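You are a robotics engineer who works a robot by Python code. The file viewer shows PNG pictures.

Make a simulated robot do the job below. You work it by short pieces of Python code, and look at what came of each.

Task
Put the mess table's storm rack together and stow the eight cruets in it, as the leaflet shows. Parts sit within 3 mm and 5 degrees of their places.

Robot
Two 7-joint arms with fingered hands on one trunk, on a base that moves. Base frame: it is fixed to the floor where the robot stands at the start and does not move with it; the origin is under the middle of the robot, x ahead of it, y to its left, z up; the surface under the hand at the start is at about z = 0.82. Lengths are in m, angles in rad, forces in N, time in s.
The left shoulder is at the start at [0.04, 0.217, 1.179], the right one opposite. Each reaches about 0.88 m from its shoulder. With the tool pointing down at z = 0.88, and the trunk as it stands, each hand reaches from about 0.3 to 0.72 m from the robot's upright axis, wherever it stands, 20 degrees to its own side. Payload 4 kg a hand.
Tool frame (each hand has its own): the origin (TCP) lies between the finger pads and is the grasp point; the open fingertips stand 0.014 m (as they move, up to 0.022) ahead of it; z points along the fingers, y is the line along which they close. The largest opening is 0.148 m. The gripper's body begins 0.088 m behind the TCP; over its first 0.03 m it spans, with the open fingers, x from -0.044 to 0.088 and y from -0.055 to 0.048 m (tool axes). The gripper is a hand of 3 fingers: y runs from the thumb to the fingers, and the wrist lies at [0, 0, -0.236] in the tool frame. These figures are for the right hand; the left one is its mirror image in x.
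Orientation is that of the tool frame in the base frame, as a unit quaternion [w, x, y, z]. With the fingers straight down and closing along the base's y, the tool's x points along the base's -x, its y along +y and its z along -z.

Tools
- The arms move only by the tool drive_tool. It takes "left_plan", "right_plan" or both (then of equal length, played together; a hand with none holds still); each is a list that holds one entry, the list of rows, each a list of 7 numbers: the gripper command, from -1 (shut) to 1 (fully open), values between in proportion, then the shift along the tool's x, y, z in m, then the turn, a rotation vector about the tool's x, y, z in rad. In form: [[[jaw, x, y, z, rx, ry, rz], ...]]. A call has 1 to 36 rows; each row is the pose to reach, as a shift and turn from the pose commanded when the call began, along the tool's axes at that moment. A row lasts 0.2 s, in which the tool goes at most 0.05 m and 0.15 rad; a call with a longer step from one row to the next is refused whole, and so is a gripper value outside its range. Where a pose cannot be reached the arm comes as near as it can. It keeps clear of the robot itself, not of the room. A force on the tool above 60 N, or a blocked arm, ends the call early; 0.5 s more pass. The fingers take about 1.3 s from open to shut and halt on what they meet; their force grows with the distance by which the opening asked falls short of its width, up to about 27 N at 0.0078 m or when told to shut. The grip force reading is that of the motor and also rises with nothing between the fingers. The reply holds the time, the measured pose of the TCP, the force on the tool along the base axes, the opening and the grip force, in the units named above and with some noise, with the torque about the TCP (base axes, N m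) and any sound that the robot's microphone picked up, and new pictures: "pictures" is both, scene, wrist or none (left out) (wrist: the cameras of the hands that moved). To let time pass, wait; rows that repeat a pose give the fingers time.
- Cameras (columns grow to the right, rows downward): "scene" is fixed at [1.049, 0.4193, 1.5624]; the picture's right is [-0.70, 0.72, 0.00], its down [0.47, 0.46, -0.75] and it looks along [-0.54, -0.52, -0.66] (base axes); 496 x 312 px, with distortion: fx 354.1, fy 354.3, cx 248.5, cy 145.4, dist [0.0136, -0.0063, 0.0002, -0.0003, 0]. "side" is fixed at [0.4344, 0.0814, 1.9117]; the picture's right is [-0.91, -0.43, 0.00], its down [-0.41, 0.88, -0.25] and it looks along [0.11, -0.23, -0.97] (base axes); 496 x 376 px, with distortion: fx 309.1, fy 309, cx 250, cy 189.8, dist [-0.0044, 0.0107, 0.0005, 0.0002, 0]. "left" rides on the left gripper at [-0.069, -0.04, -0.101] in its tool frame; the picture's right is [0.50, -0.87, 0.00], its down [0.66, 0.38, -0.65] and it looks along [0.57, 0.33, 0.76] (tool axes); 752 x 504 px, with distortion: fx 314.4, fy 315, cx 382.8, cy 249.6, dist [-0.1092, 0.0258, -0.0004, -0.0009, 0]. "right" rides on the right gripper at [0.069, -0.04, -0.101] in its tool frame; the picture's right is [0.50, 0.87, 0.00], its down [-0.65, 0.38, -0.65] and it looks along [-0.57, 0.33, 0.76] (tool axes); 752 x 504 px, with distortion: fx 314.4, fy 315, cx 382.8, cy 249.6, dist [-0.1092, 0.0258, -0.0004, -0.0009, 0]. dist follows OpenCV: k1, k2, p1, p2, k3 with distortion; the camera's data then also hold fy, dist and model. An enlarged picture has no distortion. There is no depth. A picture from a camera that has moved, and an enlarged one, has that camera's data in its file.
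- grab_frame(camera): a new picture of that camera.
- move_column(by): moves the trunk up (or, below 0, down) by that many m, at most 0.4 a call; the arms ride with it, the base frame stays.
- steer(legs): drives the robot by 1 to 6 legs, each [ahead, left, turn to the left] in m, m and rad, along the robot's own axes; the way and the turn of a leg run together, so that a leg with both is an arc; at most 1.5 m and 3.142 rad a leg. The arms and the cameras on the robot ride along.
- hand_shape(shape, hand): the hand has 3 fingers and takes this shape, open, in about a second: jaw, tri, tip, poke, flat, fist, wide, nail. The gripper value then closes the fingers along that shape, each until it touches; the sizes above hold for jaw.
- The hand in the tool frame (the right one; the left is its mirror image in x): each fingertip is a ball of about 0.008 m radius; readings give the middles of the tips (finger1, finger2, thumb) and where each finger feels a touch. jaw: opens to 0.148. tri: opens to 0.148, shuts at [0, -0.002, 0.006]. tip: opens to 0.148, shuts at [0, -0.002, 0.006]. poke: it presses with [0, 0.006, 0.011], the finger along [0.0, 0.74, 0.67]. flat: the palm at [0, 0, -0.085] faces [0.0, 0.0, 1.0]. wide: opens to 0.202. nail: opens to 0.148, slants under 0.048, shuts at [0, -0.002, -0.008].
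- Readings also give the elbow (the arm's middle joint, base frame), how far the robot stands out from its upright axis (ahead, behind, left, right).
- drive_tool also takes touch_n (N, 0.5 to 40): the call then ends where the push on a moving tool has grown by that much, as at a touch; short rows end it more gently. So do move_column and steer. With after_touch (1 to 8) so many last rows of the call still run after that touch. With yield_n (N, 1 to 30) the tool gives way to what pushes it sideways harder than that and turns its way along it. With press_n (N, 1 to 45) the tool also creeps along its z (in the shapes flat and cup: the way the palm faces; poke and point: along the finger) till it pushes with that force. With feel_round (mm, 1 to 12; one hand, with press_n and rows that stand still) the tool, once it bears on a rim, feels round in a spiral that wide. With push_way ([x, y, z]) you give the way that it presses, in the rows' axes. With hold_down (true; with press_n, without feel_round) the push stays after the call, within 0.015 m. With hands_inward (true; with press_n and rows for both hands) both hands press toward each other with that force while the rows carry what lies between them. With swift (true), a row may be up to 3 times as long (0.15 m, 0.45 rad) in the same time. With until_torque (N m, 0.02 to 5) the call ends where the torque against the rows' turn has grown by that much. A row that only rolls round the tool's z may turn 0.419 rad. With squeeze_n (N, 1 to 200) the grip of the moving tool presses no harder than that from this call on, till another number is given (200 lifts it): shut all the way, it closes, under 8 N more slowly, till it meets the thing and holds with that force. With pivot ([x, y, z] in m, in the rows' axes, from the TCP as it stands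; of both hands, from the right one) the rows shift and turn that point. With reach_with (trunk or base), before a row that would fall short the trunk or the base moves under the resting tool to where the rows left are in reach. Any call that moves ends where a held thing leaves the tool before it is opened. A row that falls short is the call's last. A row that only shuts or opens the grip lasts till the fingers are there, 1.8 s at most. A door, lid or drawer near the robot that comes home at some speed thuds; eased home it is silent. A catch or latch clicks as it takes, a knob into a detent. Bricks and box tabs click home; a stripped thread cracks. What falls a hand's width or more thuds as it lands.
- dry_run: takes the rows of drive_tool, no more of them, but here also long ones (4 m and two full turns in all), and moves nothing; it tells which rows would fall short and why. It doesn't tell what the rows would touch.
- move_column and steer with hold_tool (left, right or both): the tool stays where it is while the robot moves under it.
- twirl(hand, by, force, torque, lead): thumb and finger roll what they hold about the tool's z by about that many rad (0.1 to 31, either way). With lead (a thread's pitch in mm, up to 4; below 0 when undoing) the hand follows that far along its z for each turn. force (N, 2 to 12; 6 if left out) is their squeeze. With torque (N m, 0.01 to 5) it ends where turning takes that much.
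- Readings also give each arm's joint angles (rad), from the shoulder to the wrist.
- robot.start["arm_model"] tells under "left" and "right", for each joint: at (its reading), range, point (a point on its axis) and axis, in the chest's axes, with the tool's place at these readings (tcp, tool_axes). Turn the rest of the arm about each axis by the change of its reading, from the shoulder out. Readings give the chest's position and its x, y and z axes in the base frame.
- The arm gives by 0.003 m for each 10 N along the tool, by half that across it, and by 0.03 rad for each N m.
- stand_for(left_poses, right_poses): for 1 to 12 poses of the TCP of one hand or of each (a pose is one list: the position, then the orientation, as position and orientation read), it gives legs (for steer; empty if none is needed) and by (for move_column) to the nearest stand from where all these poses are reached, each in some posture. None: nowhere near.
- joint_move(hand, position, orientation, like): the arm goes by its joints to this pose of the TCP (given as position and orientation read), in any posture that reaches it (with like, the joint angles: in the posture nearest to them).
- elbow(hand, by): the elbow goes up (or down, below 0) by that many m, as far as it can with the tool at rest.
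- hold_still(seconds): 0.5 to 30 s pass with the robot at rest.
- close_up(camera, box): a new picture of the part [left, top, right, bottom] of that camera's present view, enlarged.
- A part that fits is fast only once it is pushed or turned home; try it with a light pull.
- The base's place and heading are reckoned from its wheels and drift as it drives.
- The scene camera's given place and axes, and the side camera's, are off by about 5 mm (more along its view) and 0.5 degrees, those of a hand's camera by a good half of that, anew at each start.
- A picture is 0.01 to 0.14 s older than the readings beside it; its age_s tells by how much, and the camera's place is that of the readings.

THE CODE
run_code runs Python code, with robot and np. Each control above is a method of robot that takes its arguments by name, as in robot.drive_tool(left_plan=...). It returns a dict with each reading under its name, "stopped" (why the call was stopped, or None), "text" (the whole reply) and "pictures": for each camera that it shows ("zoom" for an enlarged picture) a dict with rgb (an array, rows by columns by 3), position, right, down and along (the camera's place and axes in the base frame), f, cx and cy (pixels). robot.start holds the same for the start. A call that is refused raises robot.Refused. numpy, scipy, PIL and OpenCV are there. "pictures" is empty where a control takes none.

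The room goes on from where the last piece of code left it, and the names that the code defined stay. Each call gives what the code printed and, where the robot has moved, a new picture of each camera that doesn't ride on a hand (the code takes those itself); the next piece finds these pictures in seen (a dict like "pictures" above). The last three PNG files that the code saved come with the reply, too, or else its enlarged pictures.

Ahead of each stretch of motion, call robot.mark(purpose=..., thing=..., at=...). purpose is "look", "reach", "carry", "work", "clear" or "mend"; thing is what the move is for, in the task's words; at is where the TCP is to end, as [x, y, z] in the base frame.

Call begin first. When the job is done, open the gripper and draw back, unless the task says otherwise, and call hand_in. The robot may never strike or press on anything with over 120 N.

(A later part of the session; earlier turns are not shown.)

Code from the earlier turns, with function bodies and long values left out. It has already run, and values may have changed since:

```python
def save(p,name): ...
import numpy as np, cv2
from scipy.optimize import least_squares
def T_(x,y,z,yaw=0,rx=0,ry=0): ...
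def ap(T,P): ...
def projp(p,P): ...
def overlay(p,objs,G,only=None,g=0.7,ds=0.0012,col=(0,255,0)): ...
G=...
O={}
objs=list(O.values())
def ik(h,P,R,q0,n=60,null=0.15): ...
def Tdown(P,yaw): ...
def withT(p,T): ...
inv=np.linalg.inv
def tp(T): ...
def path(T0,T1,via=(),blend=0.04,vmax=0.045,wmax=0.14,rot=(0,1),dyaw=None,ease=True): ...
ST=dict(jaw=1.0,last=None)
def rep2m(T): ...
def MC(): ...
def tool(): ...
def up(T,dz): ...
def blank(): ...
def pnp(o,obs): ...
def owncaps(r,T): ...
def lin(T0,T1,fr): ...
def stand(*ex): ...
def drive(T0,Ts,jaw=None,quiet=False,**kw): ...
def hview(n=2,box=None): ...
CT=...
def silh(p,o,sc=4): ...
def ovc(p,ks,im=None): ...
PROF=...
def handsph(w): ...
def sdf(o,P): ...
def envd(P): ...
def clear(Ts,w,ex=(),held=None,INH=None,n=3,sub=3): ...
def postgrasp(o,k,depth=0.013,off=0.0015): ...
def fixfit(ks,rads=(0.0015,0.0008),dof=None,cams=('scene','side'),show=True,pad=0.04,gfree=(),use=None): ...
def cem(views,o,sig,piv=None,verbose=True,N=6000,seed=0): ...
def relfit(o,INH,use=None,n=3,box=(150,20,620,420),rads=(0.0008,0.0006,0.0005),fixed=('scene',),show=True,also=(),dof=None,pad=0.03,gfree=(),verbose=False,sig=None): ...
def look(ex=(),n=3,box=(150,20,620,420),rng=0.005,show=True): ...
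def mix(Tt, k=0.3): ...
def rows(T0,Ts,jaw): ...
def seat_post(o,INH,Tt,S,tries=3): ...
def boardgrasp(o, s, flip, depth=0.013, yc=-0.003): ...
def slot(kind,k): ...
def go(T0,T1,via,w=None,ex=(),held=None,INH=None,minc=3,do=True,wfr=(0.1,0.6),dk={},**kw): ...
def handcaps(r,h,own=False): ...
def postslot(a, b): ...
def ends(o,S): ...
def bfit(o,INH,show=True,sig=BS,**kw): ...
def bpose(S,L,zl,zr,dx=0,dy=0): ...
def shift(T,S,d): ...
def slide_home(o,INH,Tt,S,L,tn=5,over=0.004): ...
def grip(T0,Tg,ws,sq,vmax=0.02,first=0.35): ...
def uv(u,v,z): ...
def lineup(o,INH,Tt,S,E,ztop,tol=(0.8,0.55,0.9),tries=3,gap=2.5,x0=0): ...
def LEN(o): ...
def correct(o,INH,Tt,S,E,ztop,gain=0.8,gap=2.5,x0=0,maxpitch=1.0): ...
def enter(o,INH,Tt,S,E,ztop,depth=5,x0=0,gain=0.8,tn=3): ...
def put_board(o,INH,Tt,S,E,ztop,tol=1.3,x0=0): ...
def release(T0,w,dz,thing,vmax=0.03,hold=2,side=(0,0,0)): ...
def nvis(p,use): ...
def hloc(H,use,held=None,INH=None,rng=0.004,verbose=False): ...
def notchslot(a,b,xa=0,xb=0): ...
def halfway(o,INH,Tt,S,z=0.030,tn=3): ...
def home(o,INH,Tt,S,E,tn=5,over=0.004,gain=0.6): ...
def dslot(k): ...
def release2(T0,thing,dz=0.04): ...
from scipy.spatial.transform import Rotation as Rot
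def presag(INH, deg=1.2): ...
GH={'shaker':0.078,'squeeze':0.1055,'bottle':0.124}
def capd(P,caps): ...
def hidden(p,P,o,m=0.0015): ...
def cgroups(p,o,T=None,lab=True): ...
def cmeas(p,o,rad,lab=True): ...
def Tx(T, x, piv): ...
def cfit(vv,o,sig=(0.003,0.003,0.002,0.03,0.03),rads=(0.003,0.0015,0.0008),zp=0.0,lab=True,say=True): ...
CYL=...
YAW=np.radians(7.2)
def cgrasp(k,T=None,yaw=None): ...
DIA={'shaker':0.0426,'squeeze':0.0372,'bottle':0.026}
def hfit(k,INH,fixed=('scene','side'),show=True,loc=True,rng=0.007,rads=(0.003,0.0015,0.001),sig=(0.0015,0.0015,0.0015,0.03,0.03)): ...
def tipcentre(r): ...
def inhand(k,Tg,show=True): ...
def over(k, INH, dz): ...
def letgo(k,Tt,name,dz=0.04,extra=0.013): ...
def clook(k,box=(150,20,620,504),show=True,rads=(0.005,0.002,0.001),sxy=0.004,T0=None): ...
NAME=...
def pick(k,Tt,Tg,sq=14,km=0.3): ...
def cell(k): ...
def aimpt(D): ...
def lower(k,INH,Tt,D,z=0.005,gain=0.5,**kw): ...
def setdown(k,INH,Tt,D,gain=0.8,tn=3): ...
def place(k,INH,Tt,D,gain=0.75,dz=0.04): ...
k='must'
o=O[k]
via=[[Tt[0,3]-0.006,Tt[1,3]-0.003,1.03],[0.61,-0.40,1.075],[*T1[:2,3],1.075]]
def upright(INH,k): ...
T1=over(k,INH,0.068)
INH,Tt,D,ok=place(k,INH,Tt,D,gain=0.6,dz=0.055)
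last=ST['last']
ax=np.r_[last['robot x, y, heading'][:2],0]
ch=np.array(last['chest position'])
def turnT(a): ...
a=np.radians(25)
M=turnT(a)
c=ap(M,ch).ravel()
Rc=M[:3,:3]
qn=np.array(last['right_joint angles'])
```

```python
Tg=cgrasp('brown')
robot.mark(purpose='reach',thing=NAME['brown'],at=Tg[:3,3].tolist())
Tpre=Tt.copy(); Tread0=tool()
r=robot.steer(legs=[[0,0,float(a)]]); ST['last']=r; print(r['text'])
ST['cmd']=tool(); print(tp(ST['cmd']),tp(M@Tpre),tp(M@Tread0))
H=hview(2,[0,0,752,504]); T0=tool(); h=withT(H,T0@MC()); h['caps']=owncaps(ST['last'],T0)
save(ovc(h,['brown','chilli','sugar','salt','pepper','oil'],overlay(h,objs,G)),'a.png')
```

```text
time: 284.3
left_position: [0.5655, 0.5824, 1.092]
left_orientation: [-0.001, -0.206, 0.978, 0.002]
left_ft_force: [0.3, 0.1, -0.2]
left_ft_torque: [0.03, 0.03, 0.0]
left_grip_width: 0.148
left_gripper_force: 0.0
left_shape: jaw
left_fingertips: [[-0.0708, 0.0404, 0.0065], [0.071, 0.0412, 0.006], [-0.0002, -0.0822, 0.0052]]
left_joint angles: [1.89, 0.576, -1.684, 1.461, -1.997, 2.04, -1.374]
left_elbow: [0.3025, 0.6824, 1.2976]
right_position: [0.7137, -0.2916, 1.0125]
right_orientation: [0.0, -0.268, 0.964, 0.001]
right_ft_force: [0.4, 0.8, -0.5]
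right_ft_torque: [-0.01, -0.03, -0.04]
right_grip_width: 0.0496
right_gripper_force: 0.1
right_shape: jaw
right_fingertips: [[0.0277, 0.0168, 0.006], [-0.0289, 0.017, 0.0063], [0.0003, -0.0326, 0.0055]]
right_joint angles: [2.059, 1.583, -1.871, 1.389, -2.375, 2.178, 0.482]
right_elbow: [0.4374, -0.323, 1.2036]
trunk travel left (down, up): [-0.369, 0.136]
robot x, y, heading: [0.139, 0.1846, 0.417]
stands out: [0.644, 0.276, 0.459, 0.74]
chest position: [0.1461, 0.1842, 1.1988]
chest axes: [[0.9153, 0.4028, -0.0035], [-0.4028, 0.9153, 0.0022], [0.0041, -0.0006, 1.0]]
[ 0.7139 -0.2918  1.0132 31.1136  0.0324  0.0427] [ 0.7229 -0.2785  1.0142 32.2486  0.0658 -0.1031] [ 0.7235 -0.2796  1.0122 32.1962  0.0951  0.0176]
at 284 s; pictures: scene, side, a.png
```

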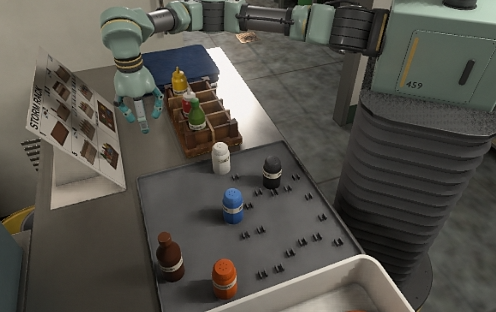

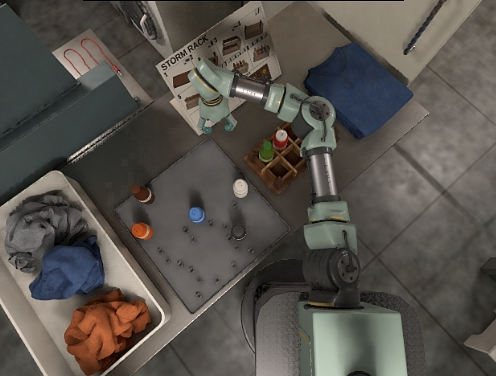

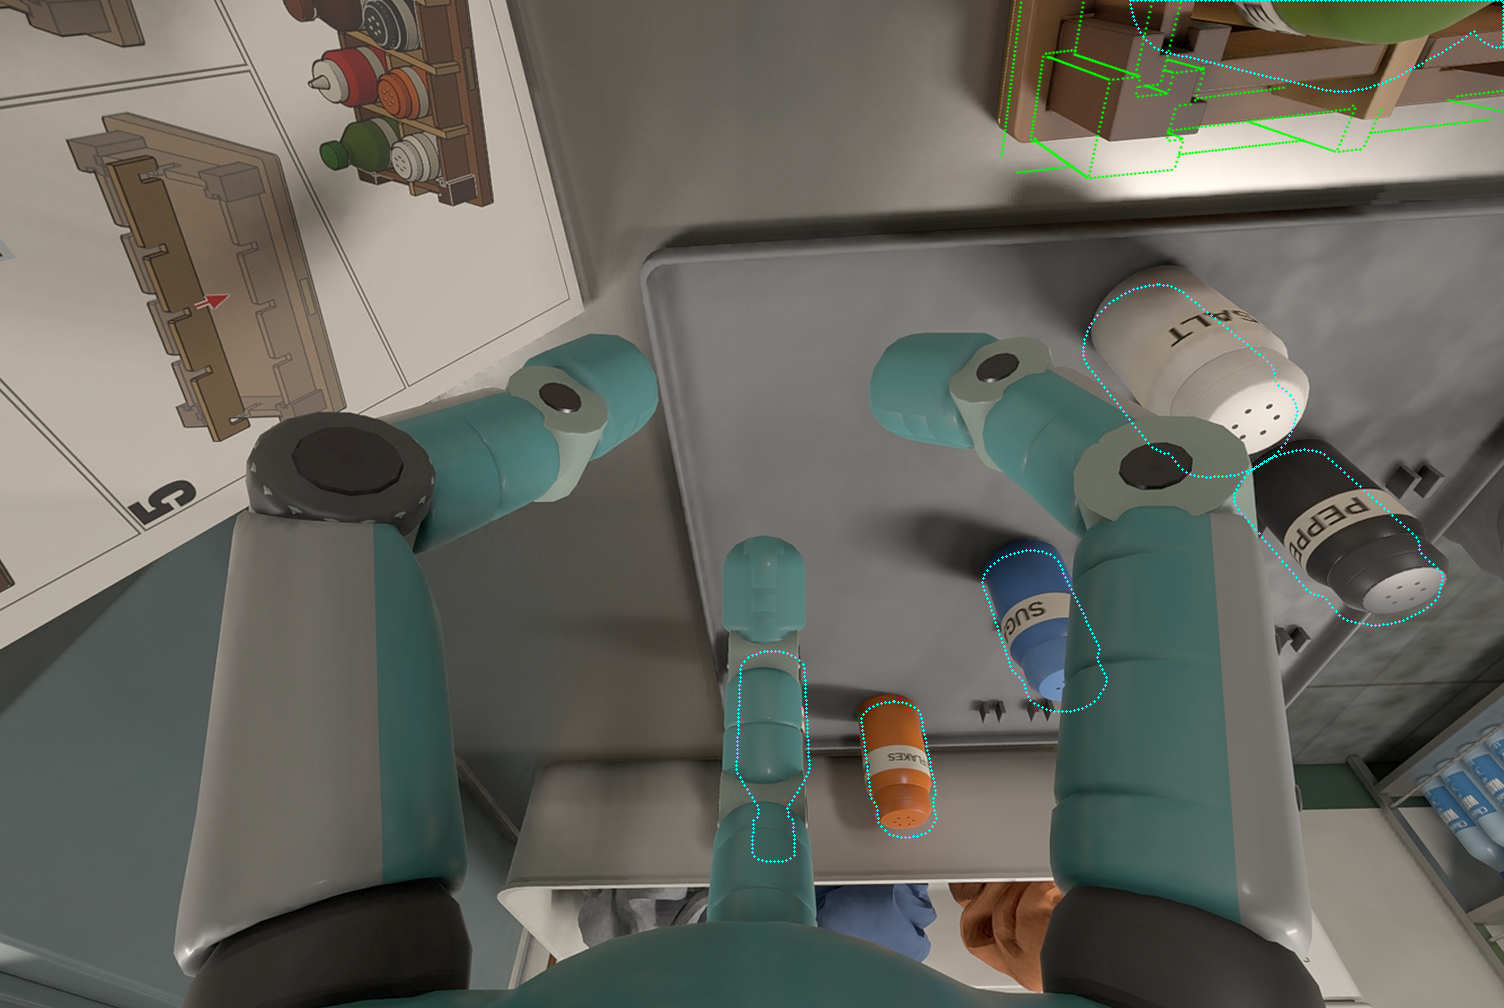

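```python
def cloc(H,T0,keys,x0,rads=(0.005,0.002,0.001),sig=(0.003,0.003,0.001,0.03,0.003,0.003)):
    sig=np.array(sig); x=np.array(x0,float); ax_=np.r_[ST['last']['robot x, y, heading'][:2],0]
    def Cm(x):
        M=np.eye(4); M[:3,:3]=Rot.from_euler('z',x[3]).as_matrix(); M[:3,3]=ax_-M[:3,:3]@ax_+x[:3]; return M
    def TT(x):
        T=Cm(x)@T0; T[:3,:3]=Rot.from_rotvec([x[4],x[5],0]).as_matrix()@T[:3,:3]; return T
    lg=None
    for rad in rads:
        T=TT(x); h=withT(H,T@MC()); h['caps']=owncaps(ST['last'],T); h.pop('_lg',None)
        MM={kk:cmeas(h,O[kk],rad) for kk in keys}
        def res(y):
            Tc=TT(y*sig)@MC(); p=dict(h); p.update(position=Tc[:3,3],right=Tc[:3,0],down=Tc[:3,1],along=Tc[:3,2]); R=[]
            for kk,M in MM.items():
                for m in M: R.append(((projp(p,ap(O[kk]['T'],m['Pl']))-m['u'])*m['n']).sum(1)/m['k']/0.0005*m['w'])
            R=np.concatenate(R); return np.r_[np.sign(R)*np.sqrt(np.log1p(R**2))*0.45,y]
        s=least_squares(res,x/sig); x=s.x*sig
    print('corr',(x[:3]*1000).round(1),np.degrees(x[3:]).round(2),{kk:[f"{m['kind']}{len(m['u'])}:{m['off'].mean()*1000:.1f}" for m in M] for kk,M in MM.items()})
    T=TT(x); h=withT(H,T@MC()); h['caps']=owncaps(ST['last'],T); return Cm(x),T,h
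Cm,T,h=cloc(H,T0,['chilli','sugar','salt','pepper'],[0,0,0.001,np.radians(1.0),0,0])
print(tp(T)); save(ovc(h,['brown','chilli','sugar','salt','pepper','oil'],overlay(h,objs,G)),'a.png')
```

```text
corr [-0.4  0.  -0.8] [ 0.94 -0.07 -0.07] {'chilli': ['s30:-0.1', 's23:0.2', 's5:0.2', 'l26:0.1', 'l29:0.0'], 'sugar': ['s33:-0.1', 's9:0.1', 'l18:-0.2', 'l12:-0.1'], 'salt': ['s40:0.1', 's15:0.1', 's7:-0.1', 'l24:-0.0', 'l8:0.4'], 'pepper': ['s37:-0.1', 's9:-0.1', 'l15:0.1', 'l18:-0.0']}
[ 0.7213 -0.2822  1.0125 32.0582 -0.0378 -0.0267]
at 284 s; pictures: a.png
```

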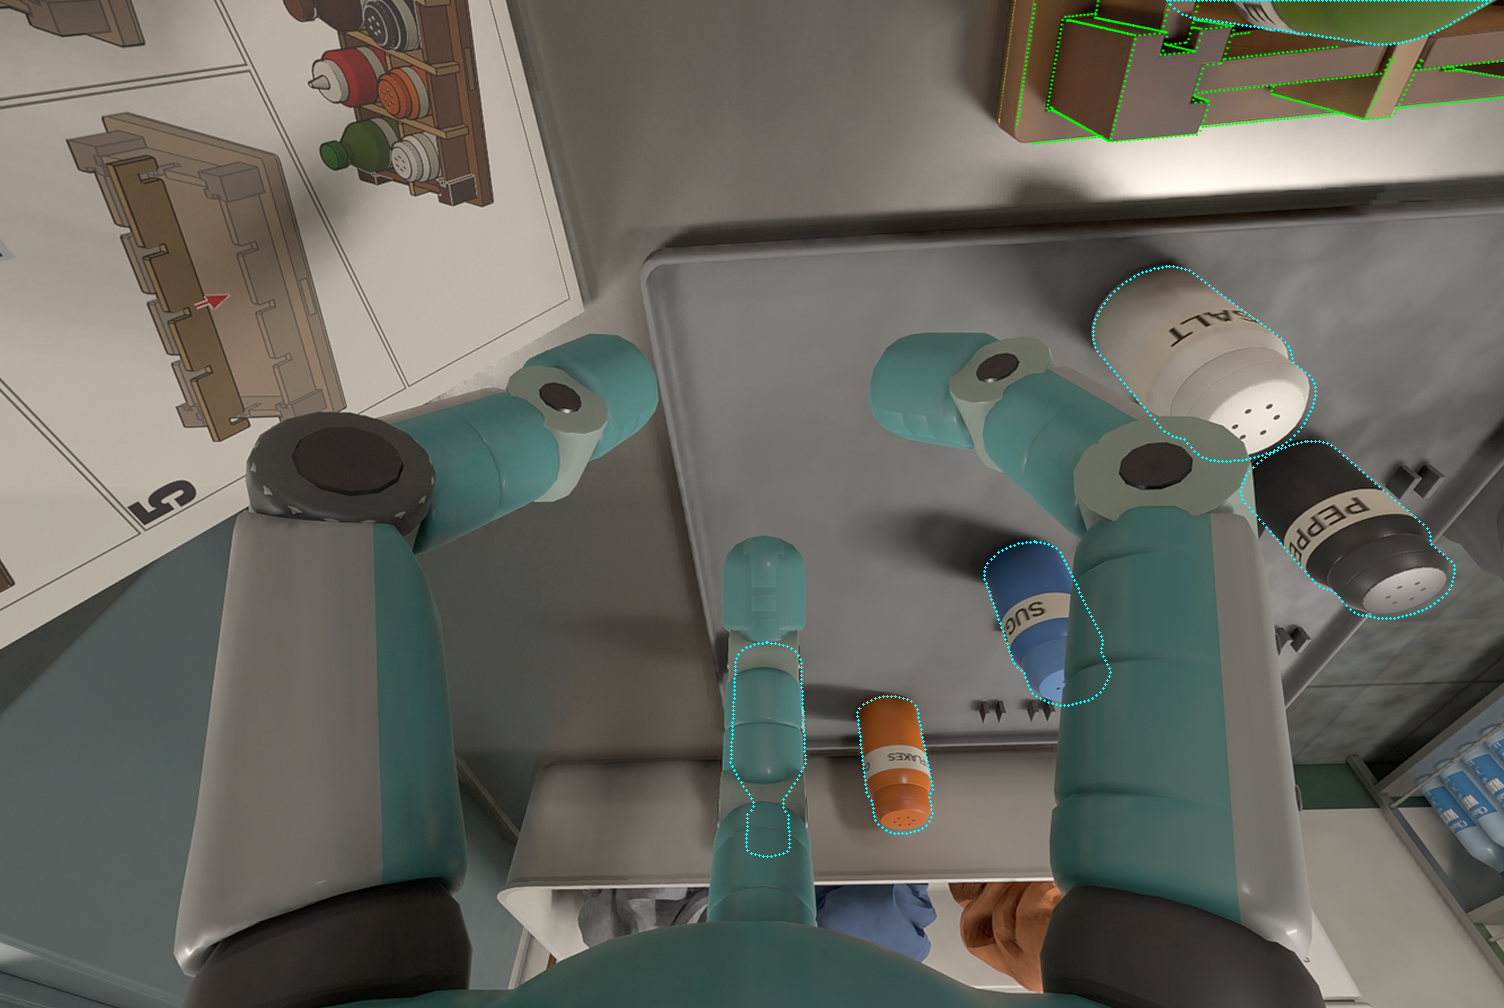

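```python
rep2m0=rep2m; CORR=Cm.copy(); CORR[2,3]=0
def rep2m(T): return CORR@rep2m0(T)
print(tp(tool()))
Tt=T.copy(); Tt[2,3]=1.0135; ST['cmd']=Tt.copy()
k='brown'; o=O[k]; Tg=cgrasp(k); T1=up(Tg,0.030)
r=go(Tt,T1,[[Tg[0,3]-0.012,Tg[1,3]-0.022,1.015]],w=DIA[CT[k]]+0.021,rot=(0.05,0.8),blend=0.035)
print(r['right_elbow'])
Tt=clook(k)
```

```text
[ 0.7213 -0.2822  1.0132 32.0582  0.0317  0.0432]
10 rows; clearance [(16.8, 'brown', 'thtip@10'), (95.8, 'chilli', 'f1tip@10'), (108.2, 'oil', 'f1mid@0'), (122.7, 'P1', 'f1tip@0')] every row is in reach
t=286.7 n=10 stop=None tool=[ 0.878   0.0126  0.9853  7.3457  0.0398 -0.0104] err=[2.4 0.5 0.2] [ 0.04 -0.01  0.15] F=[0.4, 0.8, 0.1] M=[0.01, 0.01, 0.01] w=0.0467 gf=0.0
   ["right joints allow a turn about the tool's z of: [1.745, -4.363]"]
   q [1.677, 0.812, -1.712, 0.913, -2.082, 1.892, 1.363] tips [[0.0277, 0.0161, 0.0066], [-0.0267, 0.0165, 0.0065], [0.0001, -0.0312, 0.0058]]
[0.6146, -0.1114, 1.226]
brown moved [0.9 1.8 0.1] [-0.01  0.03] sd [0.21 0.19 0.65] [0.14 0.15] {'hand': ['s24:-0.1', 's40:0.1', 's9:0.2', 's8:-0.4', 'l30:0.1', 'l30:-0.0']}
tool [ 0.8771  0.0108  0.9859  7.3457  0.0398 -0.0104] vs cmd [ 1.5 -1.3  0.9] vs read [-0.9 -1.8 -0.1]
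at 287 s; pictures: scene, side, a.png
```

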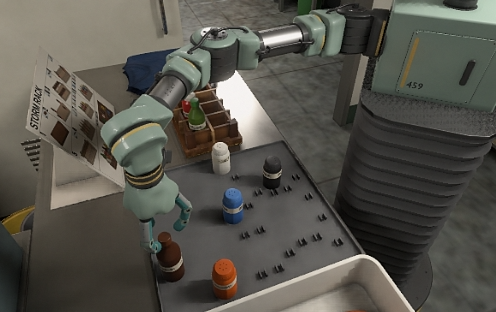

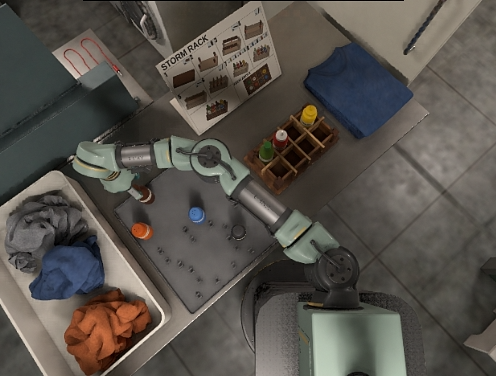

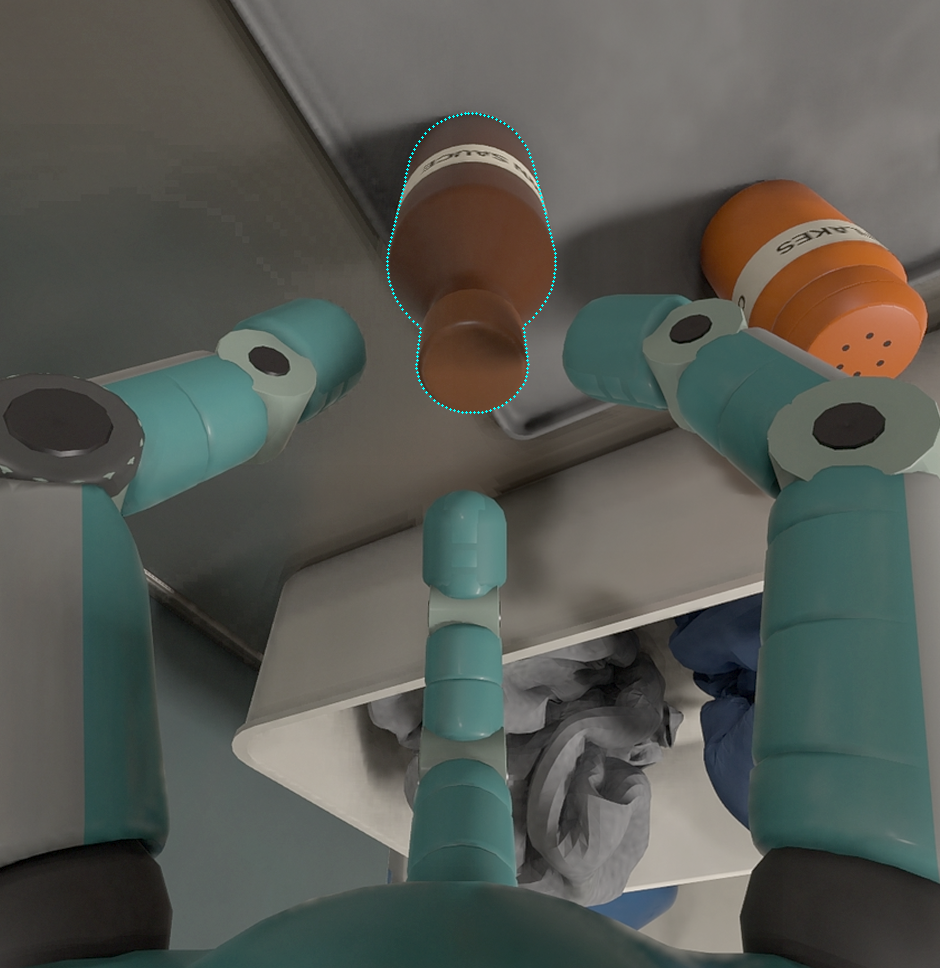

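```python
INH,Tt,r=pick(k,Tt,Tg,km=0.25)
assert all(t is not None for t in r['right_touch'])
INH=upright(INH,k); T1=over(k,INH,0.060)
via=[[Tt[0,3]-0.012,Tt[1,3]-0.012,1.06],[0.60,-0.31,1.135],[*T1[:2,3],1.138]]
robot.mark(purpose='carry',thing=NAME[k],at=over(k,INH,0)[:3,3].tolist())
r=go(Tt,T1,via,held=o,INH=INH,ex=(k,),minc=-3,vmax=0.04,blend=0.035); print(r['right_elbow'])
INH,Tt,D=hfit(k,INH,sig=(0.0007,0.0007,0.0015,0.02,0.02))
```

```text
t=289.1 n=7 stop=None tool=[0.8772 0.0148 0.955  6.8652 0.0113 0.0678] err=[ 1.6  2.7 -0.1] [ 0.01  0.07 -0.33] F=[-0.3, -0.5, 0.5] M=[-0.02, 0.0, -0.02] w=0.0284 gf=10.3
   ['right_mean force: [-0.06, -0.5, 0.34]', 'right_touch: [[0.0104, 0.0071, 0.0042], [-0.0099, 0.006, 0.0043], [0.0015, -0.0142, 0.0053]]', "right joints allow a turn about the tool's z of: [1.92, -4.363]"]
   q [1.614, 0.817, -1.688, 0.934, -2.075, 1.831, 1.417] tips [[0.016, 0.0087, 0.0038], [-0.0152, 0.0092, 0.0042], [-0.0007, -0.0193, 0.0039]]
brown moved [-0.1  0.  -0. ] [-0.36 -0.1 ] sd [0.4  0.36 0.92] [0.27 0.32] {'hand': ['s37:0.0', 's50:0.1', 'l30:0.0', 'l30:0.0']}
tips centre [ 0.2 -0.9] INH [  0.3  -1.6 127.5] tool [0.8767 0.014  0.9557 6.9657 0.0079 0.0475]
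21 rows; clearance [(1.1, 'table', 'held@0'), (15.3, 'SP', 'held@21'), (15.4, 'D2', 'held@21'), (15.5, 'L1', 'held@21')] right hand would fall short: row 11, 12, 13, 14, 15, 16, 17, 18, 19, 20, 21 (row 11: joint 5, 6 at its end (1 is at the shoulder); short by 0.028 m and 0.0 rad; another posture of the arm reaches the last pose; with reach_with the robot looks for a place from which the rows are in reach)
Traceback (most recent call last):
  File "code123", line 6, in <module>
    r=go(Tt,T1,via,held=o,INH=INH,ex=(k,),minc=-3,vmax=0.04,blend=0.035); print(r['right_elbow'])
  File "code48", line 8, in go
    assert c[0][0]>=minc and d.startswith('every'), 'not driven'
           ^^^^^^^^^^^^^^^^^^^^^^^^^^^^^^^^^^^^^^^
AssertionError: not driven
at 289 s; pictures: scene, side, a.png
```

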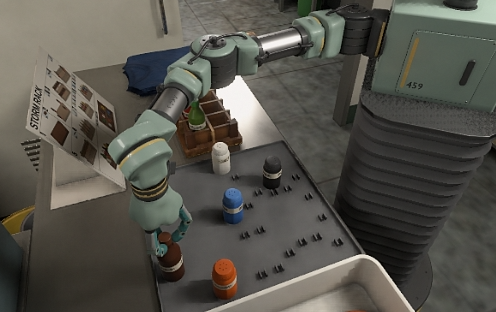

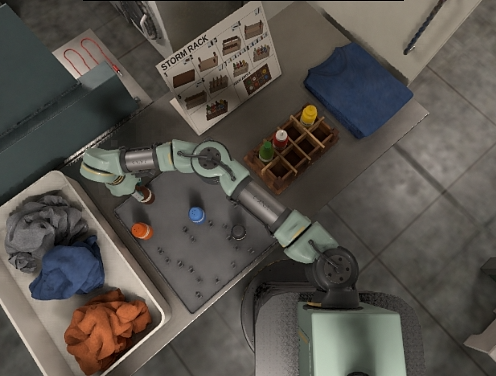

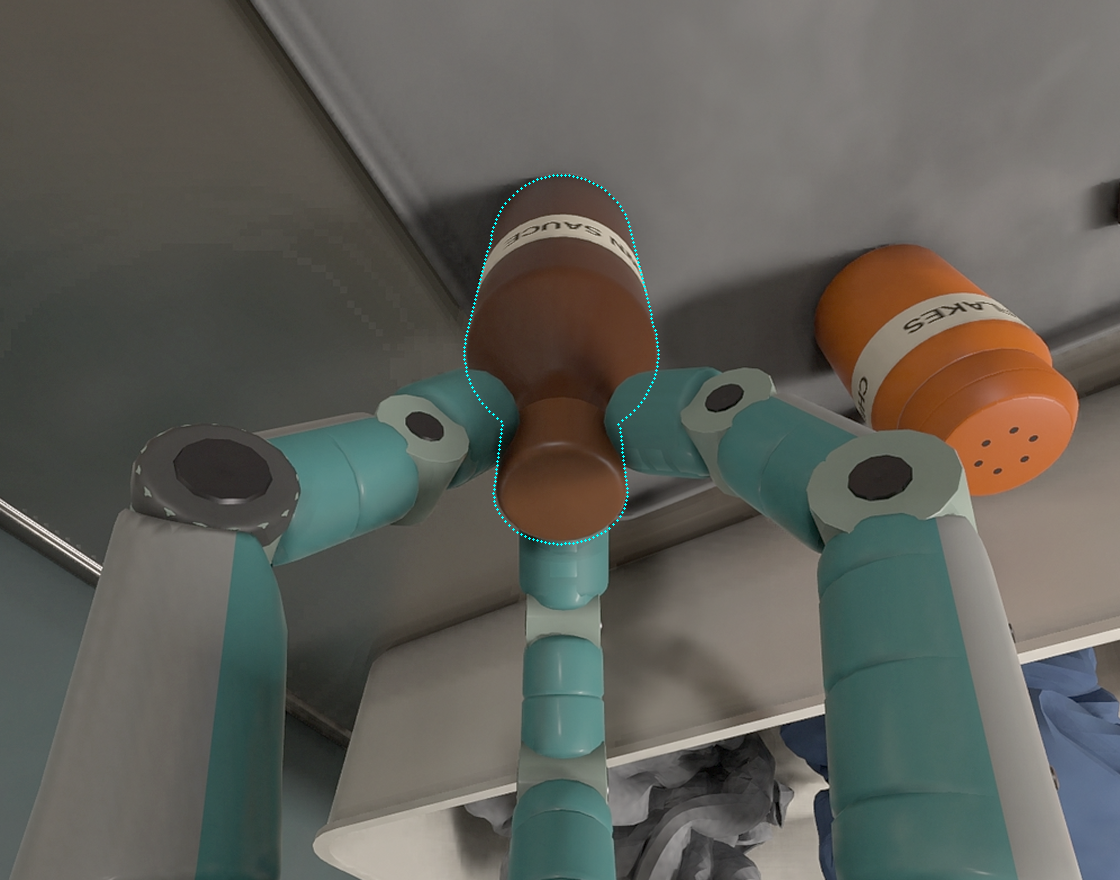

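```python
C=cell(k)
def cp(x,y,z): return [*ap(C,[x,y,0]).ravel()[:2],z]
T1=over(k,INH,0.062); print(tp(T1))
for zc in (1.05,1.06,1.075):
    via=[[Tt[0,3]-0.012,Tt[1,3]-0.012,1.02],cp(-0.005,0.095,zc),cp(0,0.0,zc)]
    go(Tt,T1,via,held=o,INH=INH,ex=(k,),minc=-3,vmax=0.04,blend=0.04,do=False)
Ts=path(Tt,T1,via=via,vmax=0.04,blend=0.04)+[over(k,INH,0.03),over(k,INH,0),over(k,INH,0.04)]
print(robot.dry_run(right_plan=[rows(Tt,Ts,0)])['text'])
blank()
```

```text
[ 0.4985 -0.4182  1.0389  7.2     0.0855  0.0234]
20 rows; clearance [(1.1, 'table', 'held@0'), (17.2, 'SP', 'held@20'), (17.3, 'D2', 'held@20'), (17.3, 'L1', 'held@20')] every row is in reach
20 rows; clearance [(1.1, 'table', 'held@0'), (17.2, 'SP', 'held@20'), (17.3, 'D2', 'held@20'), (17.3, 'L1', 'held@20')] every row is in reach
20 rows; clearance [(1.1, 'table', 'held@0'), (17.2, 'SP', 'held@20'), (17.3, 'D2', 'held@20'), (17.3, 'L1', 'held@20')] every row is in reach
every row is in reach
right fingertips at the last pose, as now bent (base frame): [[0.47, -0.419, 1.011], [0.501, -0.415, 1.011], [0.489, -0.445, 1.011]]
at 289 s; pictures: scene, side, a.png
```

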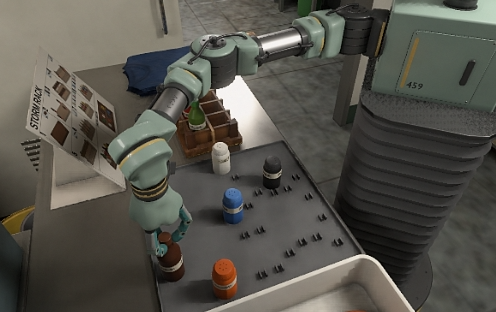

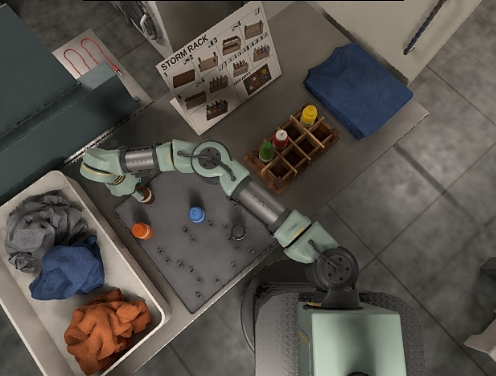

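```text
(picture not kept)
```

```python
via=[[Tt[0,3]-0.012,Tt[1,3]-0.012,1.02],cp(0.0,0.11,1.058),cp(0.001,0.0,1.056)]
r=go(Tt,T1,via,held=o,INH=INH,ex=(k,),minc=-3,vmax=0.035,blend=0.035); print(r['right_elbow'])
INH,Tt,D=hfit(k,INH,sig=(0.0007,0.0007,0.0015,0.02,0.02))
```

```text
23 rows; clearance [(1.1, 'table', 'held@0'), (17.2, 'SP', 'held@23'), (17.3, 'D2', 'held@23'), (17.3, 'L1', 'held@23')] every row is in reach
t=294.9 n=23 stop=None tool=[ 0.4964 -0.4208  1.0372  7.327   0.1007  0.1407] err=[-2.1 -2.6 -1.6] [0.02 0.12 0.13] F=[0.1, 0.1, -1.8] M=[-0.02, -0.01, 0.04] w=0.0281 gf=14.1
   ['right_touch: [[0.0105, 0.0071, 0.0045], [-0.0096, 0.0064, 0.0047], [0.0013, -0.0141, 0.0039]]', "right joints allow a turn about the tool's z of: [2.793, -3.665]"]
   q [1.812, 2.155, -1.353, 1.644, -2.782, 2.648, 0.222] tips [[0.016, 0.0087, 0.0038], [-0.0152, 0.0092, 0.0042], [-0.0007, -0.0193, 0.0039]]
[0.2354, -0.3619, 1.1639]
coarse [2.5 1.  0.5] score 3.70 next 3.55 n 856
tool [ 0.496  -0.4195  1.0383  7.3259  0.2828 -0.0776] vs cmd [-2.5 -1.3 -0.6]
brown moved [-0.   0.3 -0.9] [-0.13 -0.56] sd [0.27 0.32 0.17] [0.26 0.21] {'scene': ['s31:0.2', 's26:0.2', 'l26:-0.1', 'l30:0.1'], 'side': ['s29:0.0', 's23:-0.3', 'l30:0.0', 'l30:0.1'], 'hand': ['s44:-0.0', 's46:0.1', 'l29:0.1', 'l30:0.0']}
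in cell frame: bottom [ 1.2 -0.7 60.5] grip [  1.9  -1.9 184.5] tilt [ 0.32 -0.58] INH [ -0.9  -1.2 128.4]
at 295 s; pictures: scene, side, a.png, b.png
```

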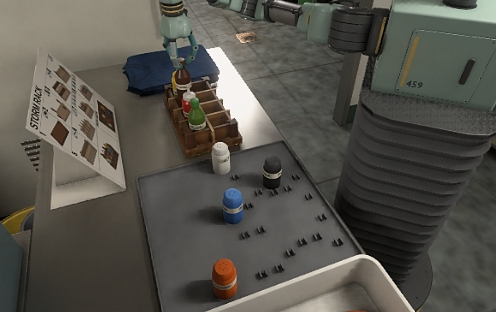

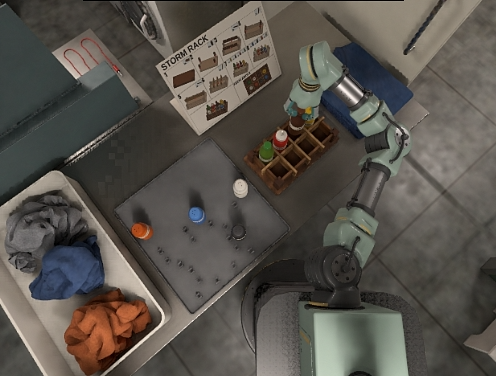

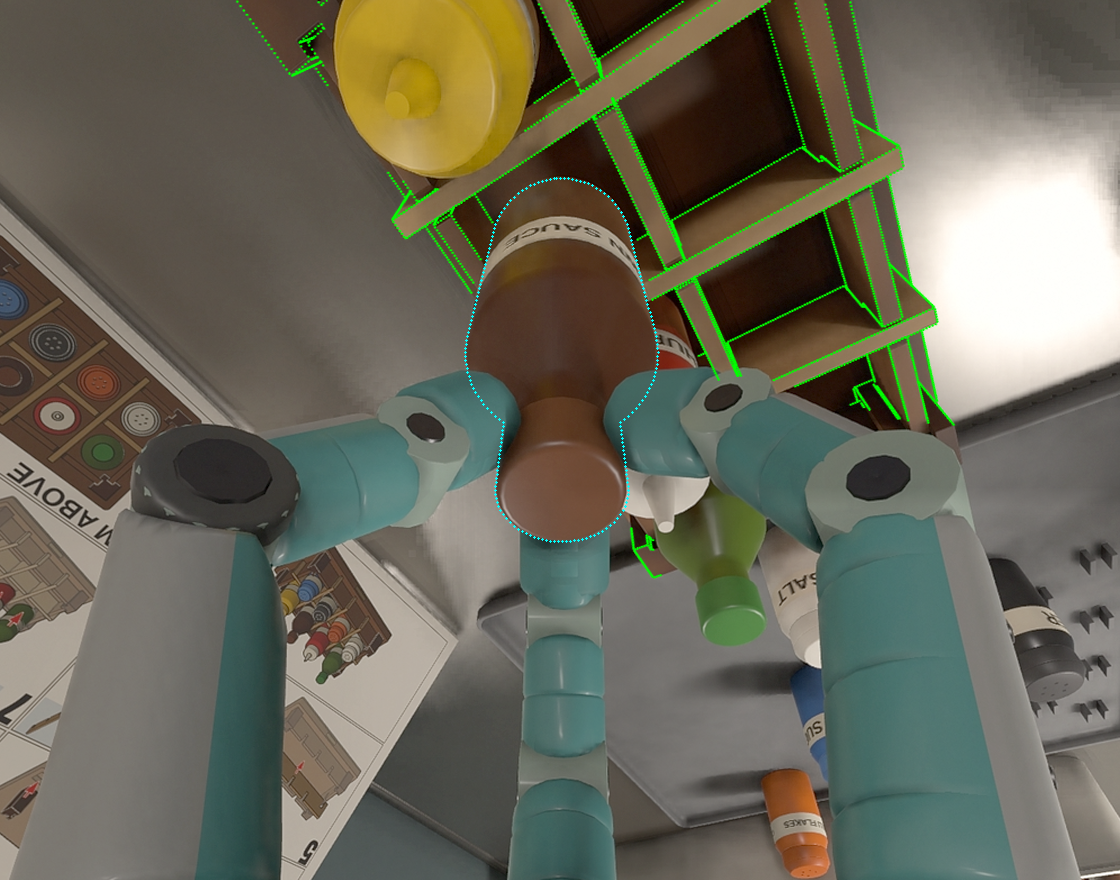

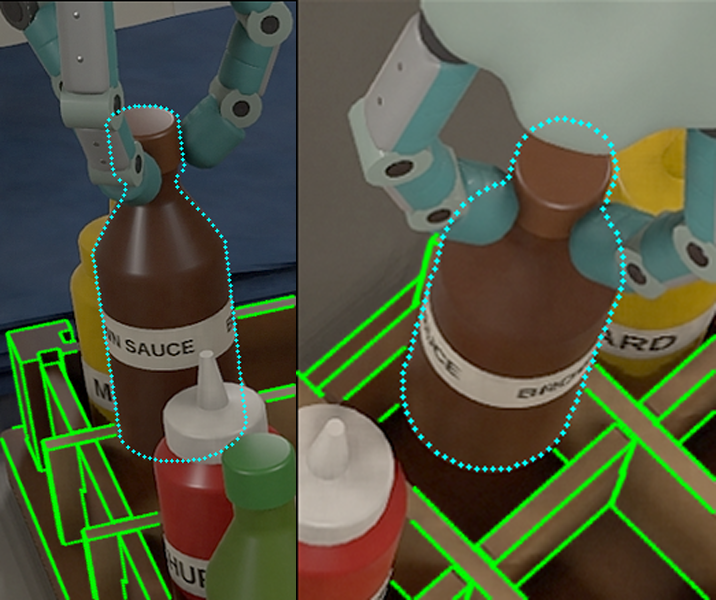

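```python
d=robot.dry_run(right_plan=[rows(Tt,[up(Tt,-0.03),up(Tt,-0.064),up(Tt,-0.02)],0)])['text']; print(d); assert d.startswith('every')
INH,Tt,D,ok=place(k,INH,Tt,D,gain=0.5,dz=0.04); print(ok)
```

```text
every row is in reach
right fingertips at the last pose, as now bent (base frame): [[0.47, -0.419, 1.013], [0.501, -0.415, 1.013], [0.489, -0.445, 1.013]]
5 rows None [0.4, -0.4, -2.2] [[0.0109, 0.0073, 0.0037], [-0.0101, 0.0055, 0.0039], [0.0006, -0.0139, 0.0039]]
coarse [-0.   1.5  0.5] score 3.77 next 3.44 n 595
tool [ 0.4971 -0.4204  0.9821  7.359   0.3069 -0.0614] vs cmd [ 0.2 -1.3 -0.7]
brown moved [ 0.1 -0.   0. ] [-0.09  0.02] sd [0.21 0.22 0.24] [0.16 0.16] {'scene': ['s25:0.2', 'l8:-0.1', 'l9:-0.1'], 'side': ['s21:-0.3', 's32:0.2', 'l29:0.1', 'l30:0.0'], 'hand': ['s41:-0.1', 's53:0.2', 'l29:-0.0', 'l30:-0.0']}
in cell frame: bottom [1.7 0.7 4.3] grip [  2.2  -0.5 128.3] tilt [ 0.24 -0.57] INH [ -0.9  -1.4 128.4]
t=297.7 n=4 stop=stopped in row 4 (right hand): the force on the tool changed by as much as was asked; the commanded pose now lies on the row's line, as far along as the tool got tool=[ 0.4982 -0.4188  0.9766  7.3219  0.168   0.1037] err=[0.7 0.1 2.8] [-0.14  0.17 -0.04] F=[-0.1, -0.8, 0.4] M=[-0.01, -0.03, -0.01] w=0.0284 gf=13.7
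   ['right_touch: [[0.0104, 0.0073, 0.0047], [-0.01, 0.0062, 0.0038], [0.0011, -0.0136, 0.0037]]', "right joints allow a turn about the tool's z of: [2.618, -3.84]", "stopped in row 4 (right hand): the force on the tool changed by as much as was asked; the commanded pose now lies on the row's line, as far along as the tool got"]
   q [1.85, 2.203, -1.553, 1.674, -2.553, 2.304, 0.483] tips [[0.0153, 0.0101, 0.0042], [-0.0145, 0.0077, 0.0041], [-0.0007, -0.0193, 0.0039]]
coarse [-0.  -1.5 -1. ] score 3.76 next 3.36 n 593
tool [ 0.4981 -0.4175  0.9777  7.3289  0.2841 -0.028 ] vs cmd [-0.   1.3  1.1]
brown moved [ 0.  -0.1  0.2] [-0.08  0.12] sd [0.21 0.23 0.25] [0.16 0.16] {'scene': ['s19:-0.1', 'l8:-0.2', 'l8:-0.1'], 'side': ['s21:-0.3', 's38:0.3', 'l24:0.1', 'l29:0.0'], 'hand': ['s40:-0.1', 's50:0.2', 'l26:-0.0', 'l30:-0.0']}
in cell frame: bottom [-0.9  0.4  0.2] grip [ -0.7  -0.6 124.2] tilt [ 0.08 -0.47] INH [ -0.6  -1.7 128.2]
release clearance [(20.6, 'ketch', 'f2tip@1'), (20.7, 'must', 'thtip@1')]
coarse [-1.  1. -0.] score 3.73 next 3.46 n 750
brown moved [-0.2 -0.1  0. ] [-0.01 -0.  ] sd [0.1  0.11 0.21] [0.05 0.05] {'scene': ['s15:-0.2', 's10:0.5', 's8:0.1', 'l8:-0.3', 'l8:-0.3'], 'side': ['s25:-0.2', 's24:0.2', 'l23:0.1', 'l29:0.1'], 'hand': ['s38:-0.1', 's52:0.3', 's10:0.2', 's8:0.1', 'l26:-0.1', 'l30:0.0']}
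STANDS at [-0.7  0.3  0. ] tool [ 0.499  -0.4183  1.0177  7.3991  0.2701 -0.08  ]
True
at 300 s; pictures: scene, side, a.png, b.png
```

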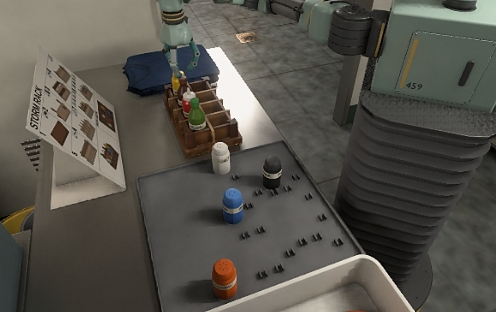

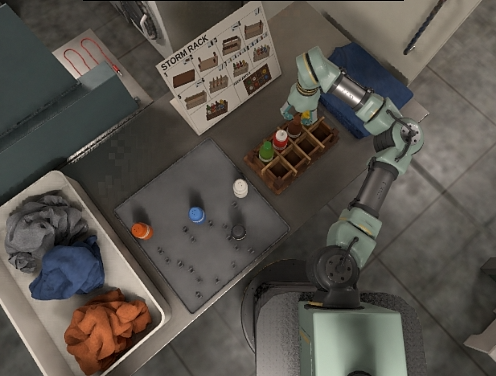

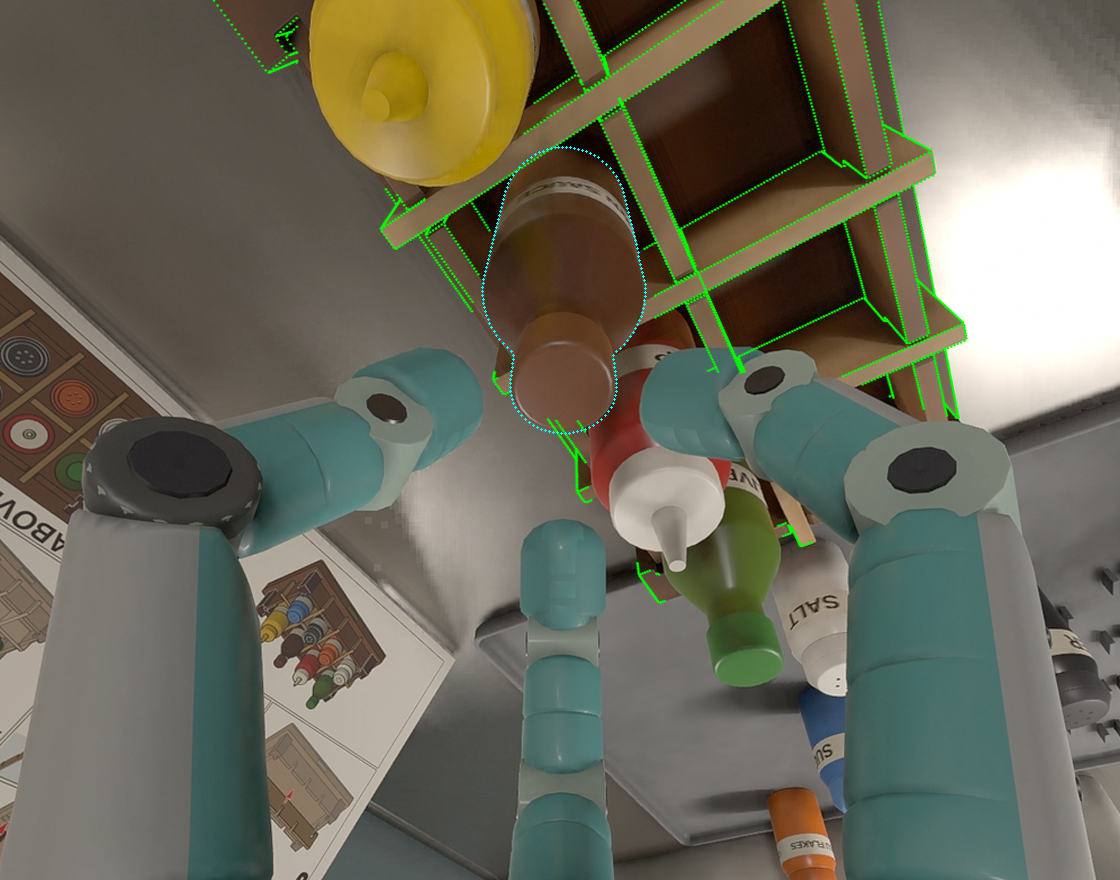

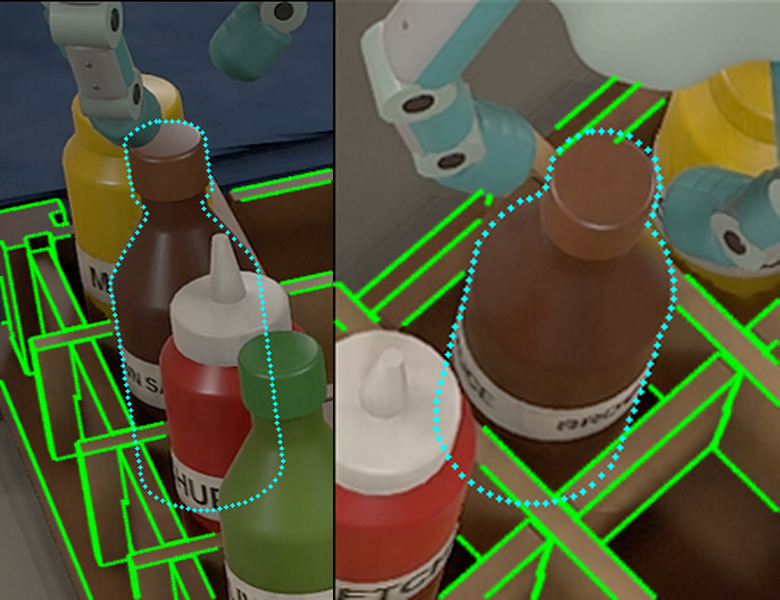

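```python
PROF['shaker']=[(z if z<0.08 else z-0.0013,r_) for z,r_ in PROF['shaker']]
for kk in CT: O[kk]['prof']=np.array(PROF[CT[kk]]) if not isinstance(O[kk]['prof'],list) else PROF[CT[kk]]
CYL['shaker'][1]=(0.073,0.083,0.0213); GH['shaker']=0.0775
k='chilli'; o=O[k]; Tg=cgrasp(k); T1=up(Tg,0.028)
robot.mark(purpose='reach',thing=NAME[k],at=Tg[:3,3].tolist())
r=go(Tt,T1,[[Tt[0,3]+0.04,Tt[1,3]+0.03,1.03],[0.66,-0.17,1.015],[Tg[0,3]-0.008,Tg[1,3]-0.014,0.975]],w=DIA[CT[k]]+0.019,rot=(0.05,0.8),blend=0.035)
print(r['right_elbow'])
Tt=clook(k)
```

```text
17 rows; clearance [(17.2, 'chilli', 'f2tip@17'), (21.7, 'brown', 'thtip@0'), (24.3, 'ketch', 'f1tip@3'), (24.4, 'oil', 'f1tip@4')] every row is in reach
t=304.4 n=17 stop=None tool=[ 0.8212  0.1219  0.9348  7.3773 -0.3154  0.0444] err=[ 1.1 -0.9 -1.9] [-0.32  0.04  0.18] F=[0.9, -0.4, -0.1] M=[0.02, 0.01, 0.03] w=0.0616 gf=0.0
   ["right joints allow a turn about the tool's z of: [1.571, -4.887]"]
   q [1.52, 0.75, -1.573, 1.239, -2.185, 1.847, 1.778] tips [[0.0328, 0.019, 0.0062], [-0.0333, 0.0205, 0.0059], [0.0004, -0.0378, 0.0057]]
[0.618, -0.0925, 1.188]
chilli moved [1.6 1.7 0.6] [0.02 0.05] sd [0.24 0.22 0.61] [0.15 0.16] {'hand': ['s36:-0.2', 's44:0.2', 's9:0.0', 's9:0.1', 'l29:-0.1', 'l30:-0.1']}
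tool [ 0.8195  0.1202  0.935   7.3773 -0.3154  0.0444] vs cmd [-0.5 -2.6 -1.7] vs read [-1.6 -1.7 -0.6]
at 304 s; pictures: scene, side, a.png
```

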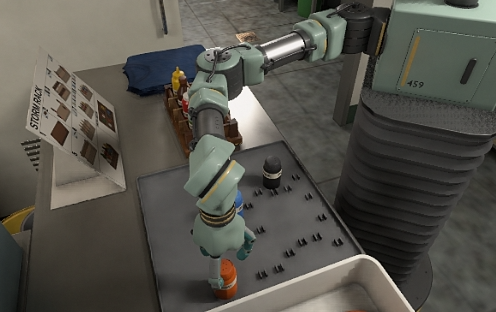

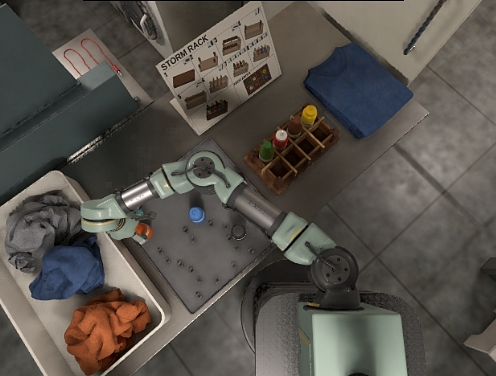

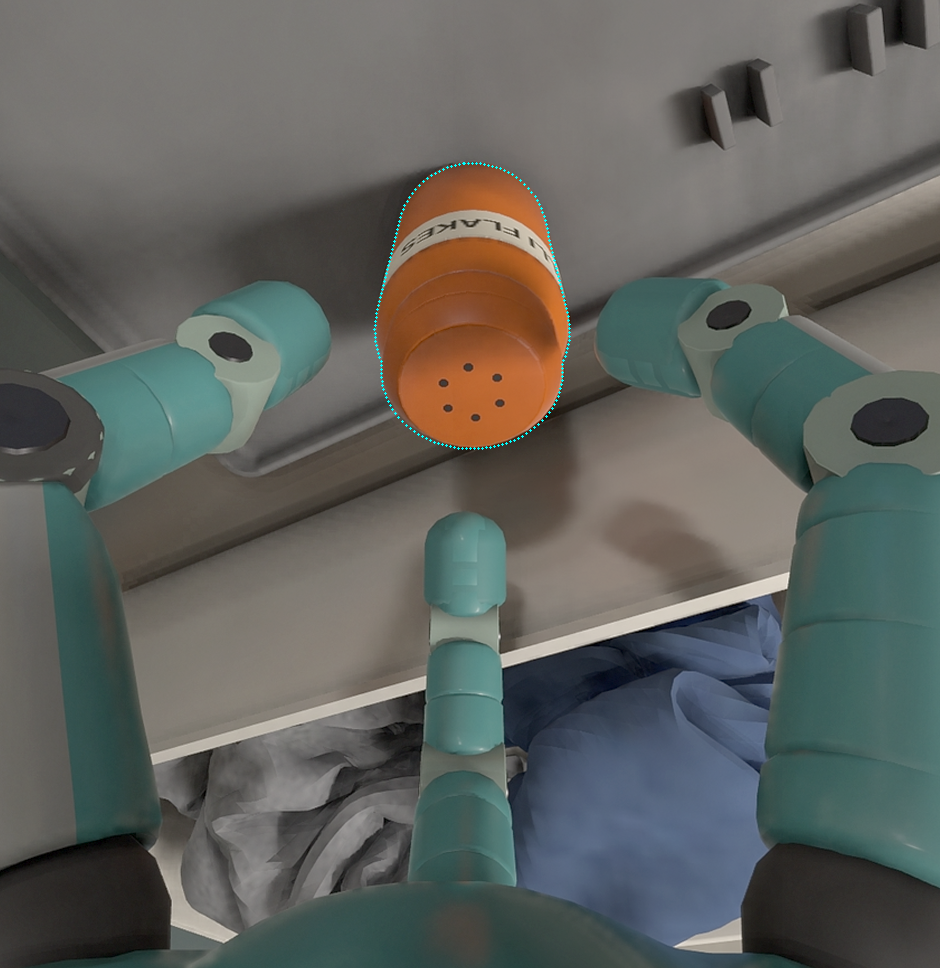

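```python
INH,Tt,r=pick(k,Tt,Tg,km=0.25)
assert all(t is not None for t in r['right_touch'])
INH=upright(INH,k)
robot.mark(purpose='carry',thing=NAME[k],at=over(k,INH,0)[:3,3].tolist())
T1=Tt.copy(); T1[:3,3]=[Tt[0,3]-0.02,Tt[1,3]-0.02,1.025]
r=go(Tt,T1,[[*Tt[:2,3],0.95]],held=o,INH=INH,ex=(k,),minc=-3,vmax=0.035,blend=0.02); Tt=T1
last=ST['last']; ax=np.r_[last['robot x, y, heading'][:2],0]
print(clear([turnT(t)@Tt for t in np.linspace(0,-a,20)],0.04,ex=(k,),held=o,INH=INH,n=4), tp(turnT(-a)@Tt))
```

```text
t=306.8 n=7 stop=None tool=[ 0.8231  0.1238  0.9085  6.8912  0.0339 -0.2195] err=[ 3.1  0.9 -0.2] [ 0.03 -0.22 -0.31] F=[-0.1, -0.4, 0.2] M=[0.0, -0.01, 0.0] w=0.0435 gf=13.9
   ['right_mean force: [-0.35, 0.12, 0.39]', 'right_touch: [[0.0188, 0.0096, 0.004], [-0.0183, 0.0085, 0.0037], [0.0004, -0.0228, 0.0039]]', "right joints allow a turn about the tool's z of: [1.571, -4.887]"]
   q [1.463, 0.742, -1.555, 1.229, -2.19, 1.789, 1.813] tips [[0.0231, 0.0128, 0.004], [-0.0226, 0.0121, 0.0039], [0.0002, -0.0281, 0.0041]]
chilli moved [ 0.1 -0.   0.5] [0.42 0.13] sd [0.35 0.3  0.8 ] [0.37 0.43] {'hand': ['s30:-0.0', 's38:0.0', 'l29:-0.0', 'l28:-0.0']}
tips centre [ 0.5 -1.4] INH [ 0.5 -0.8 80.5] tool [ 0.8222  0.1235  0.9093  6.9839  0.0239 -0.1536]
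6 rows; clearance [(1.7, 'table', 'held@0'), (26.0, 'basket', 'f2prox@0'), (117.6, 'sugar', 'cam@0'), (230.8, 'pepper', 'cam@0')] every row is in reach
t=308.4 n=6 stop=None tool=[ 0.8022  0.1052  1.0239  6.8401  0.011  -0.2465] err=[-0.   1.7 -1.1] [-0.01 -0.09 -0.14] F=[-0.7, -0.1, -1.5] M=[-0.01, -0.01, 0.03] w=0.0435 gf=14.1
   ['right_touch: [[0.0189, 0.0105, 0.0039], [-0.0181, 0.0107, 0.0039], [-0.0003, -0.0233, 0.0047]]', "right joints allow a turn about the tool's z of: [1.571, -4.712]"]
   q [1.702, 0.827, -1.599, 1.37, -2.178, 2.023, 1.751] tips [[0.0231, 0.0128, 0.004], [-0.0217, 0.0133, 0.0038], [0.0002, -0.0281, 0.0041]]
[(63.0, 'sugar', 'held@10'), (84.8, 'salt', 'held@19'), (90.4, 'basket', 'held@0'), (117.4, 'table', 'held@6')] [  0.7058  -0.1692   1.025  -18.0161  -0.0433  -0.1493]
at 308 s; pictures: scene, side, a.png
```

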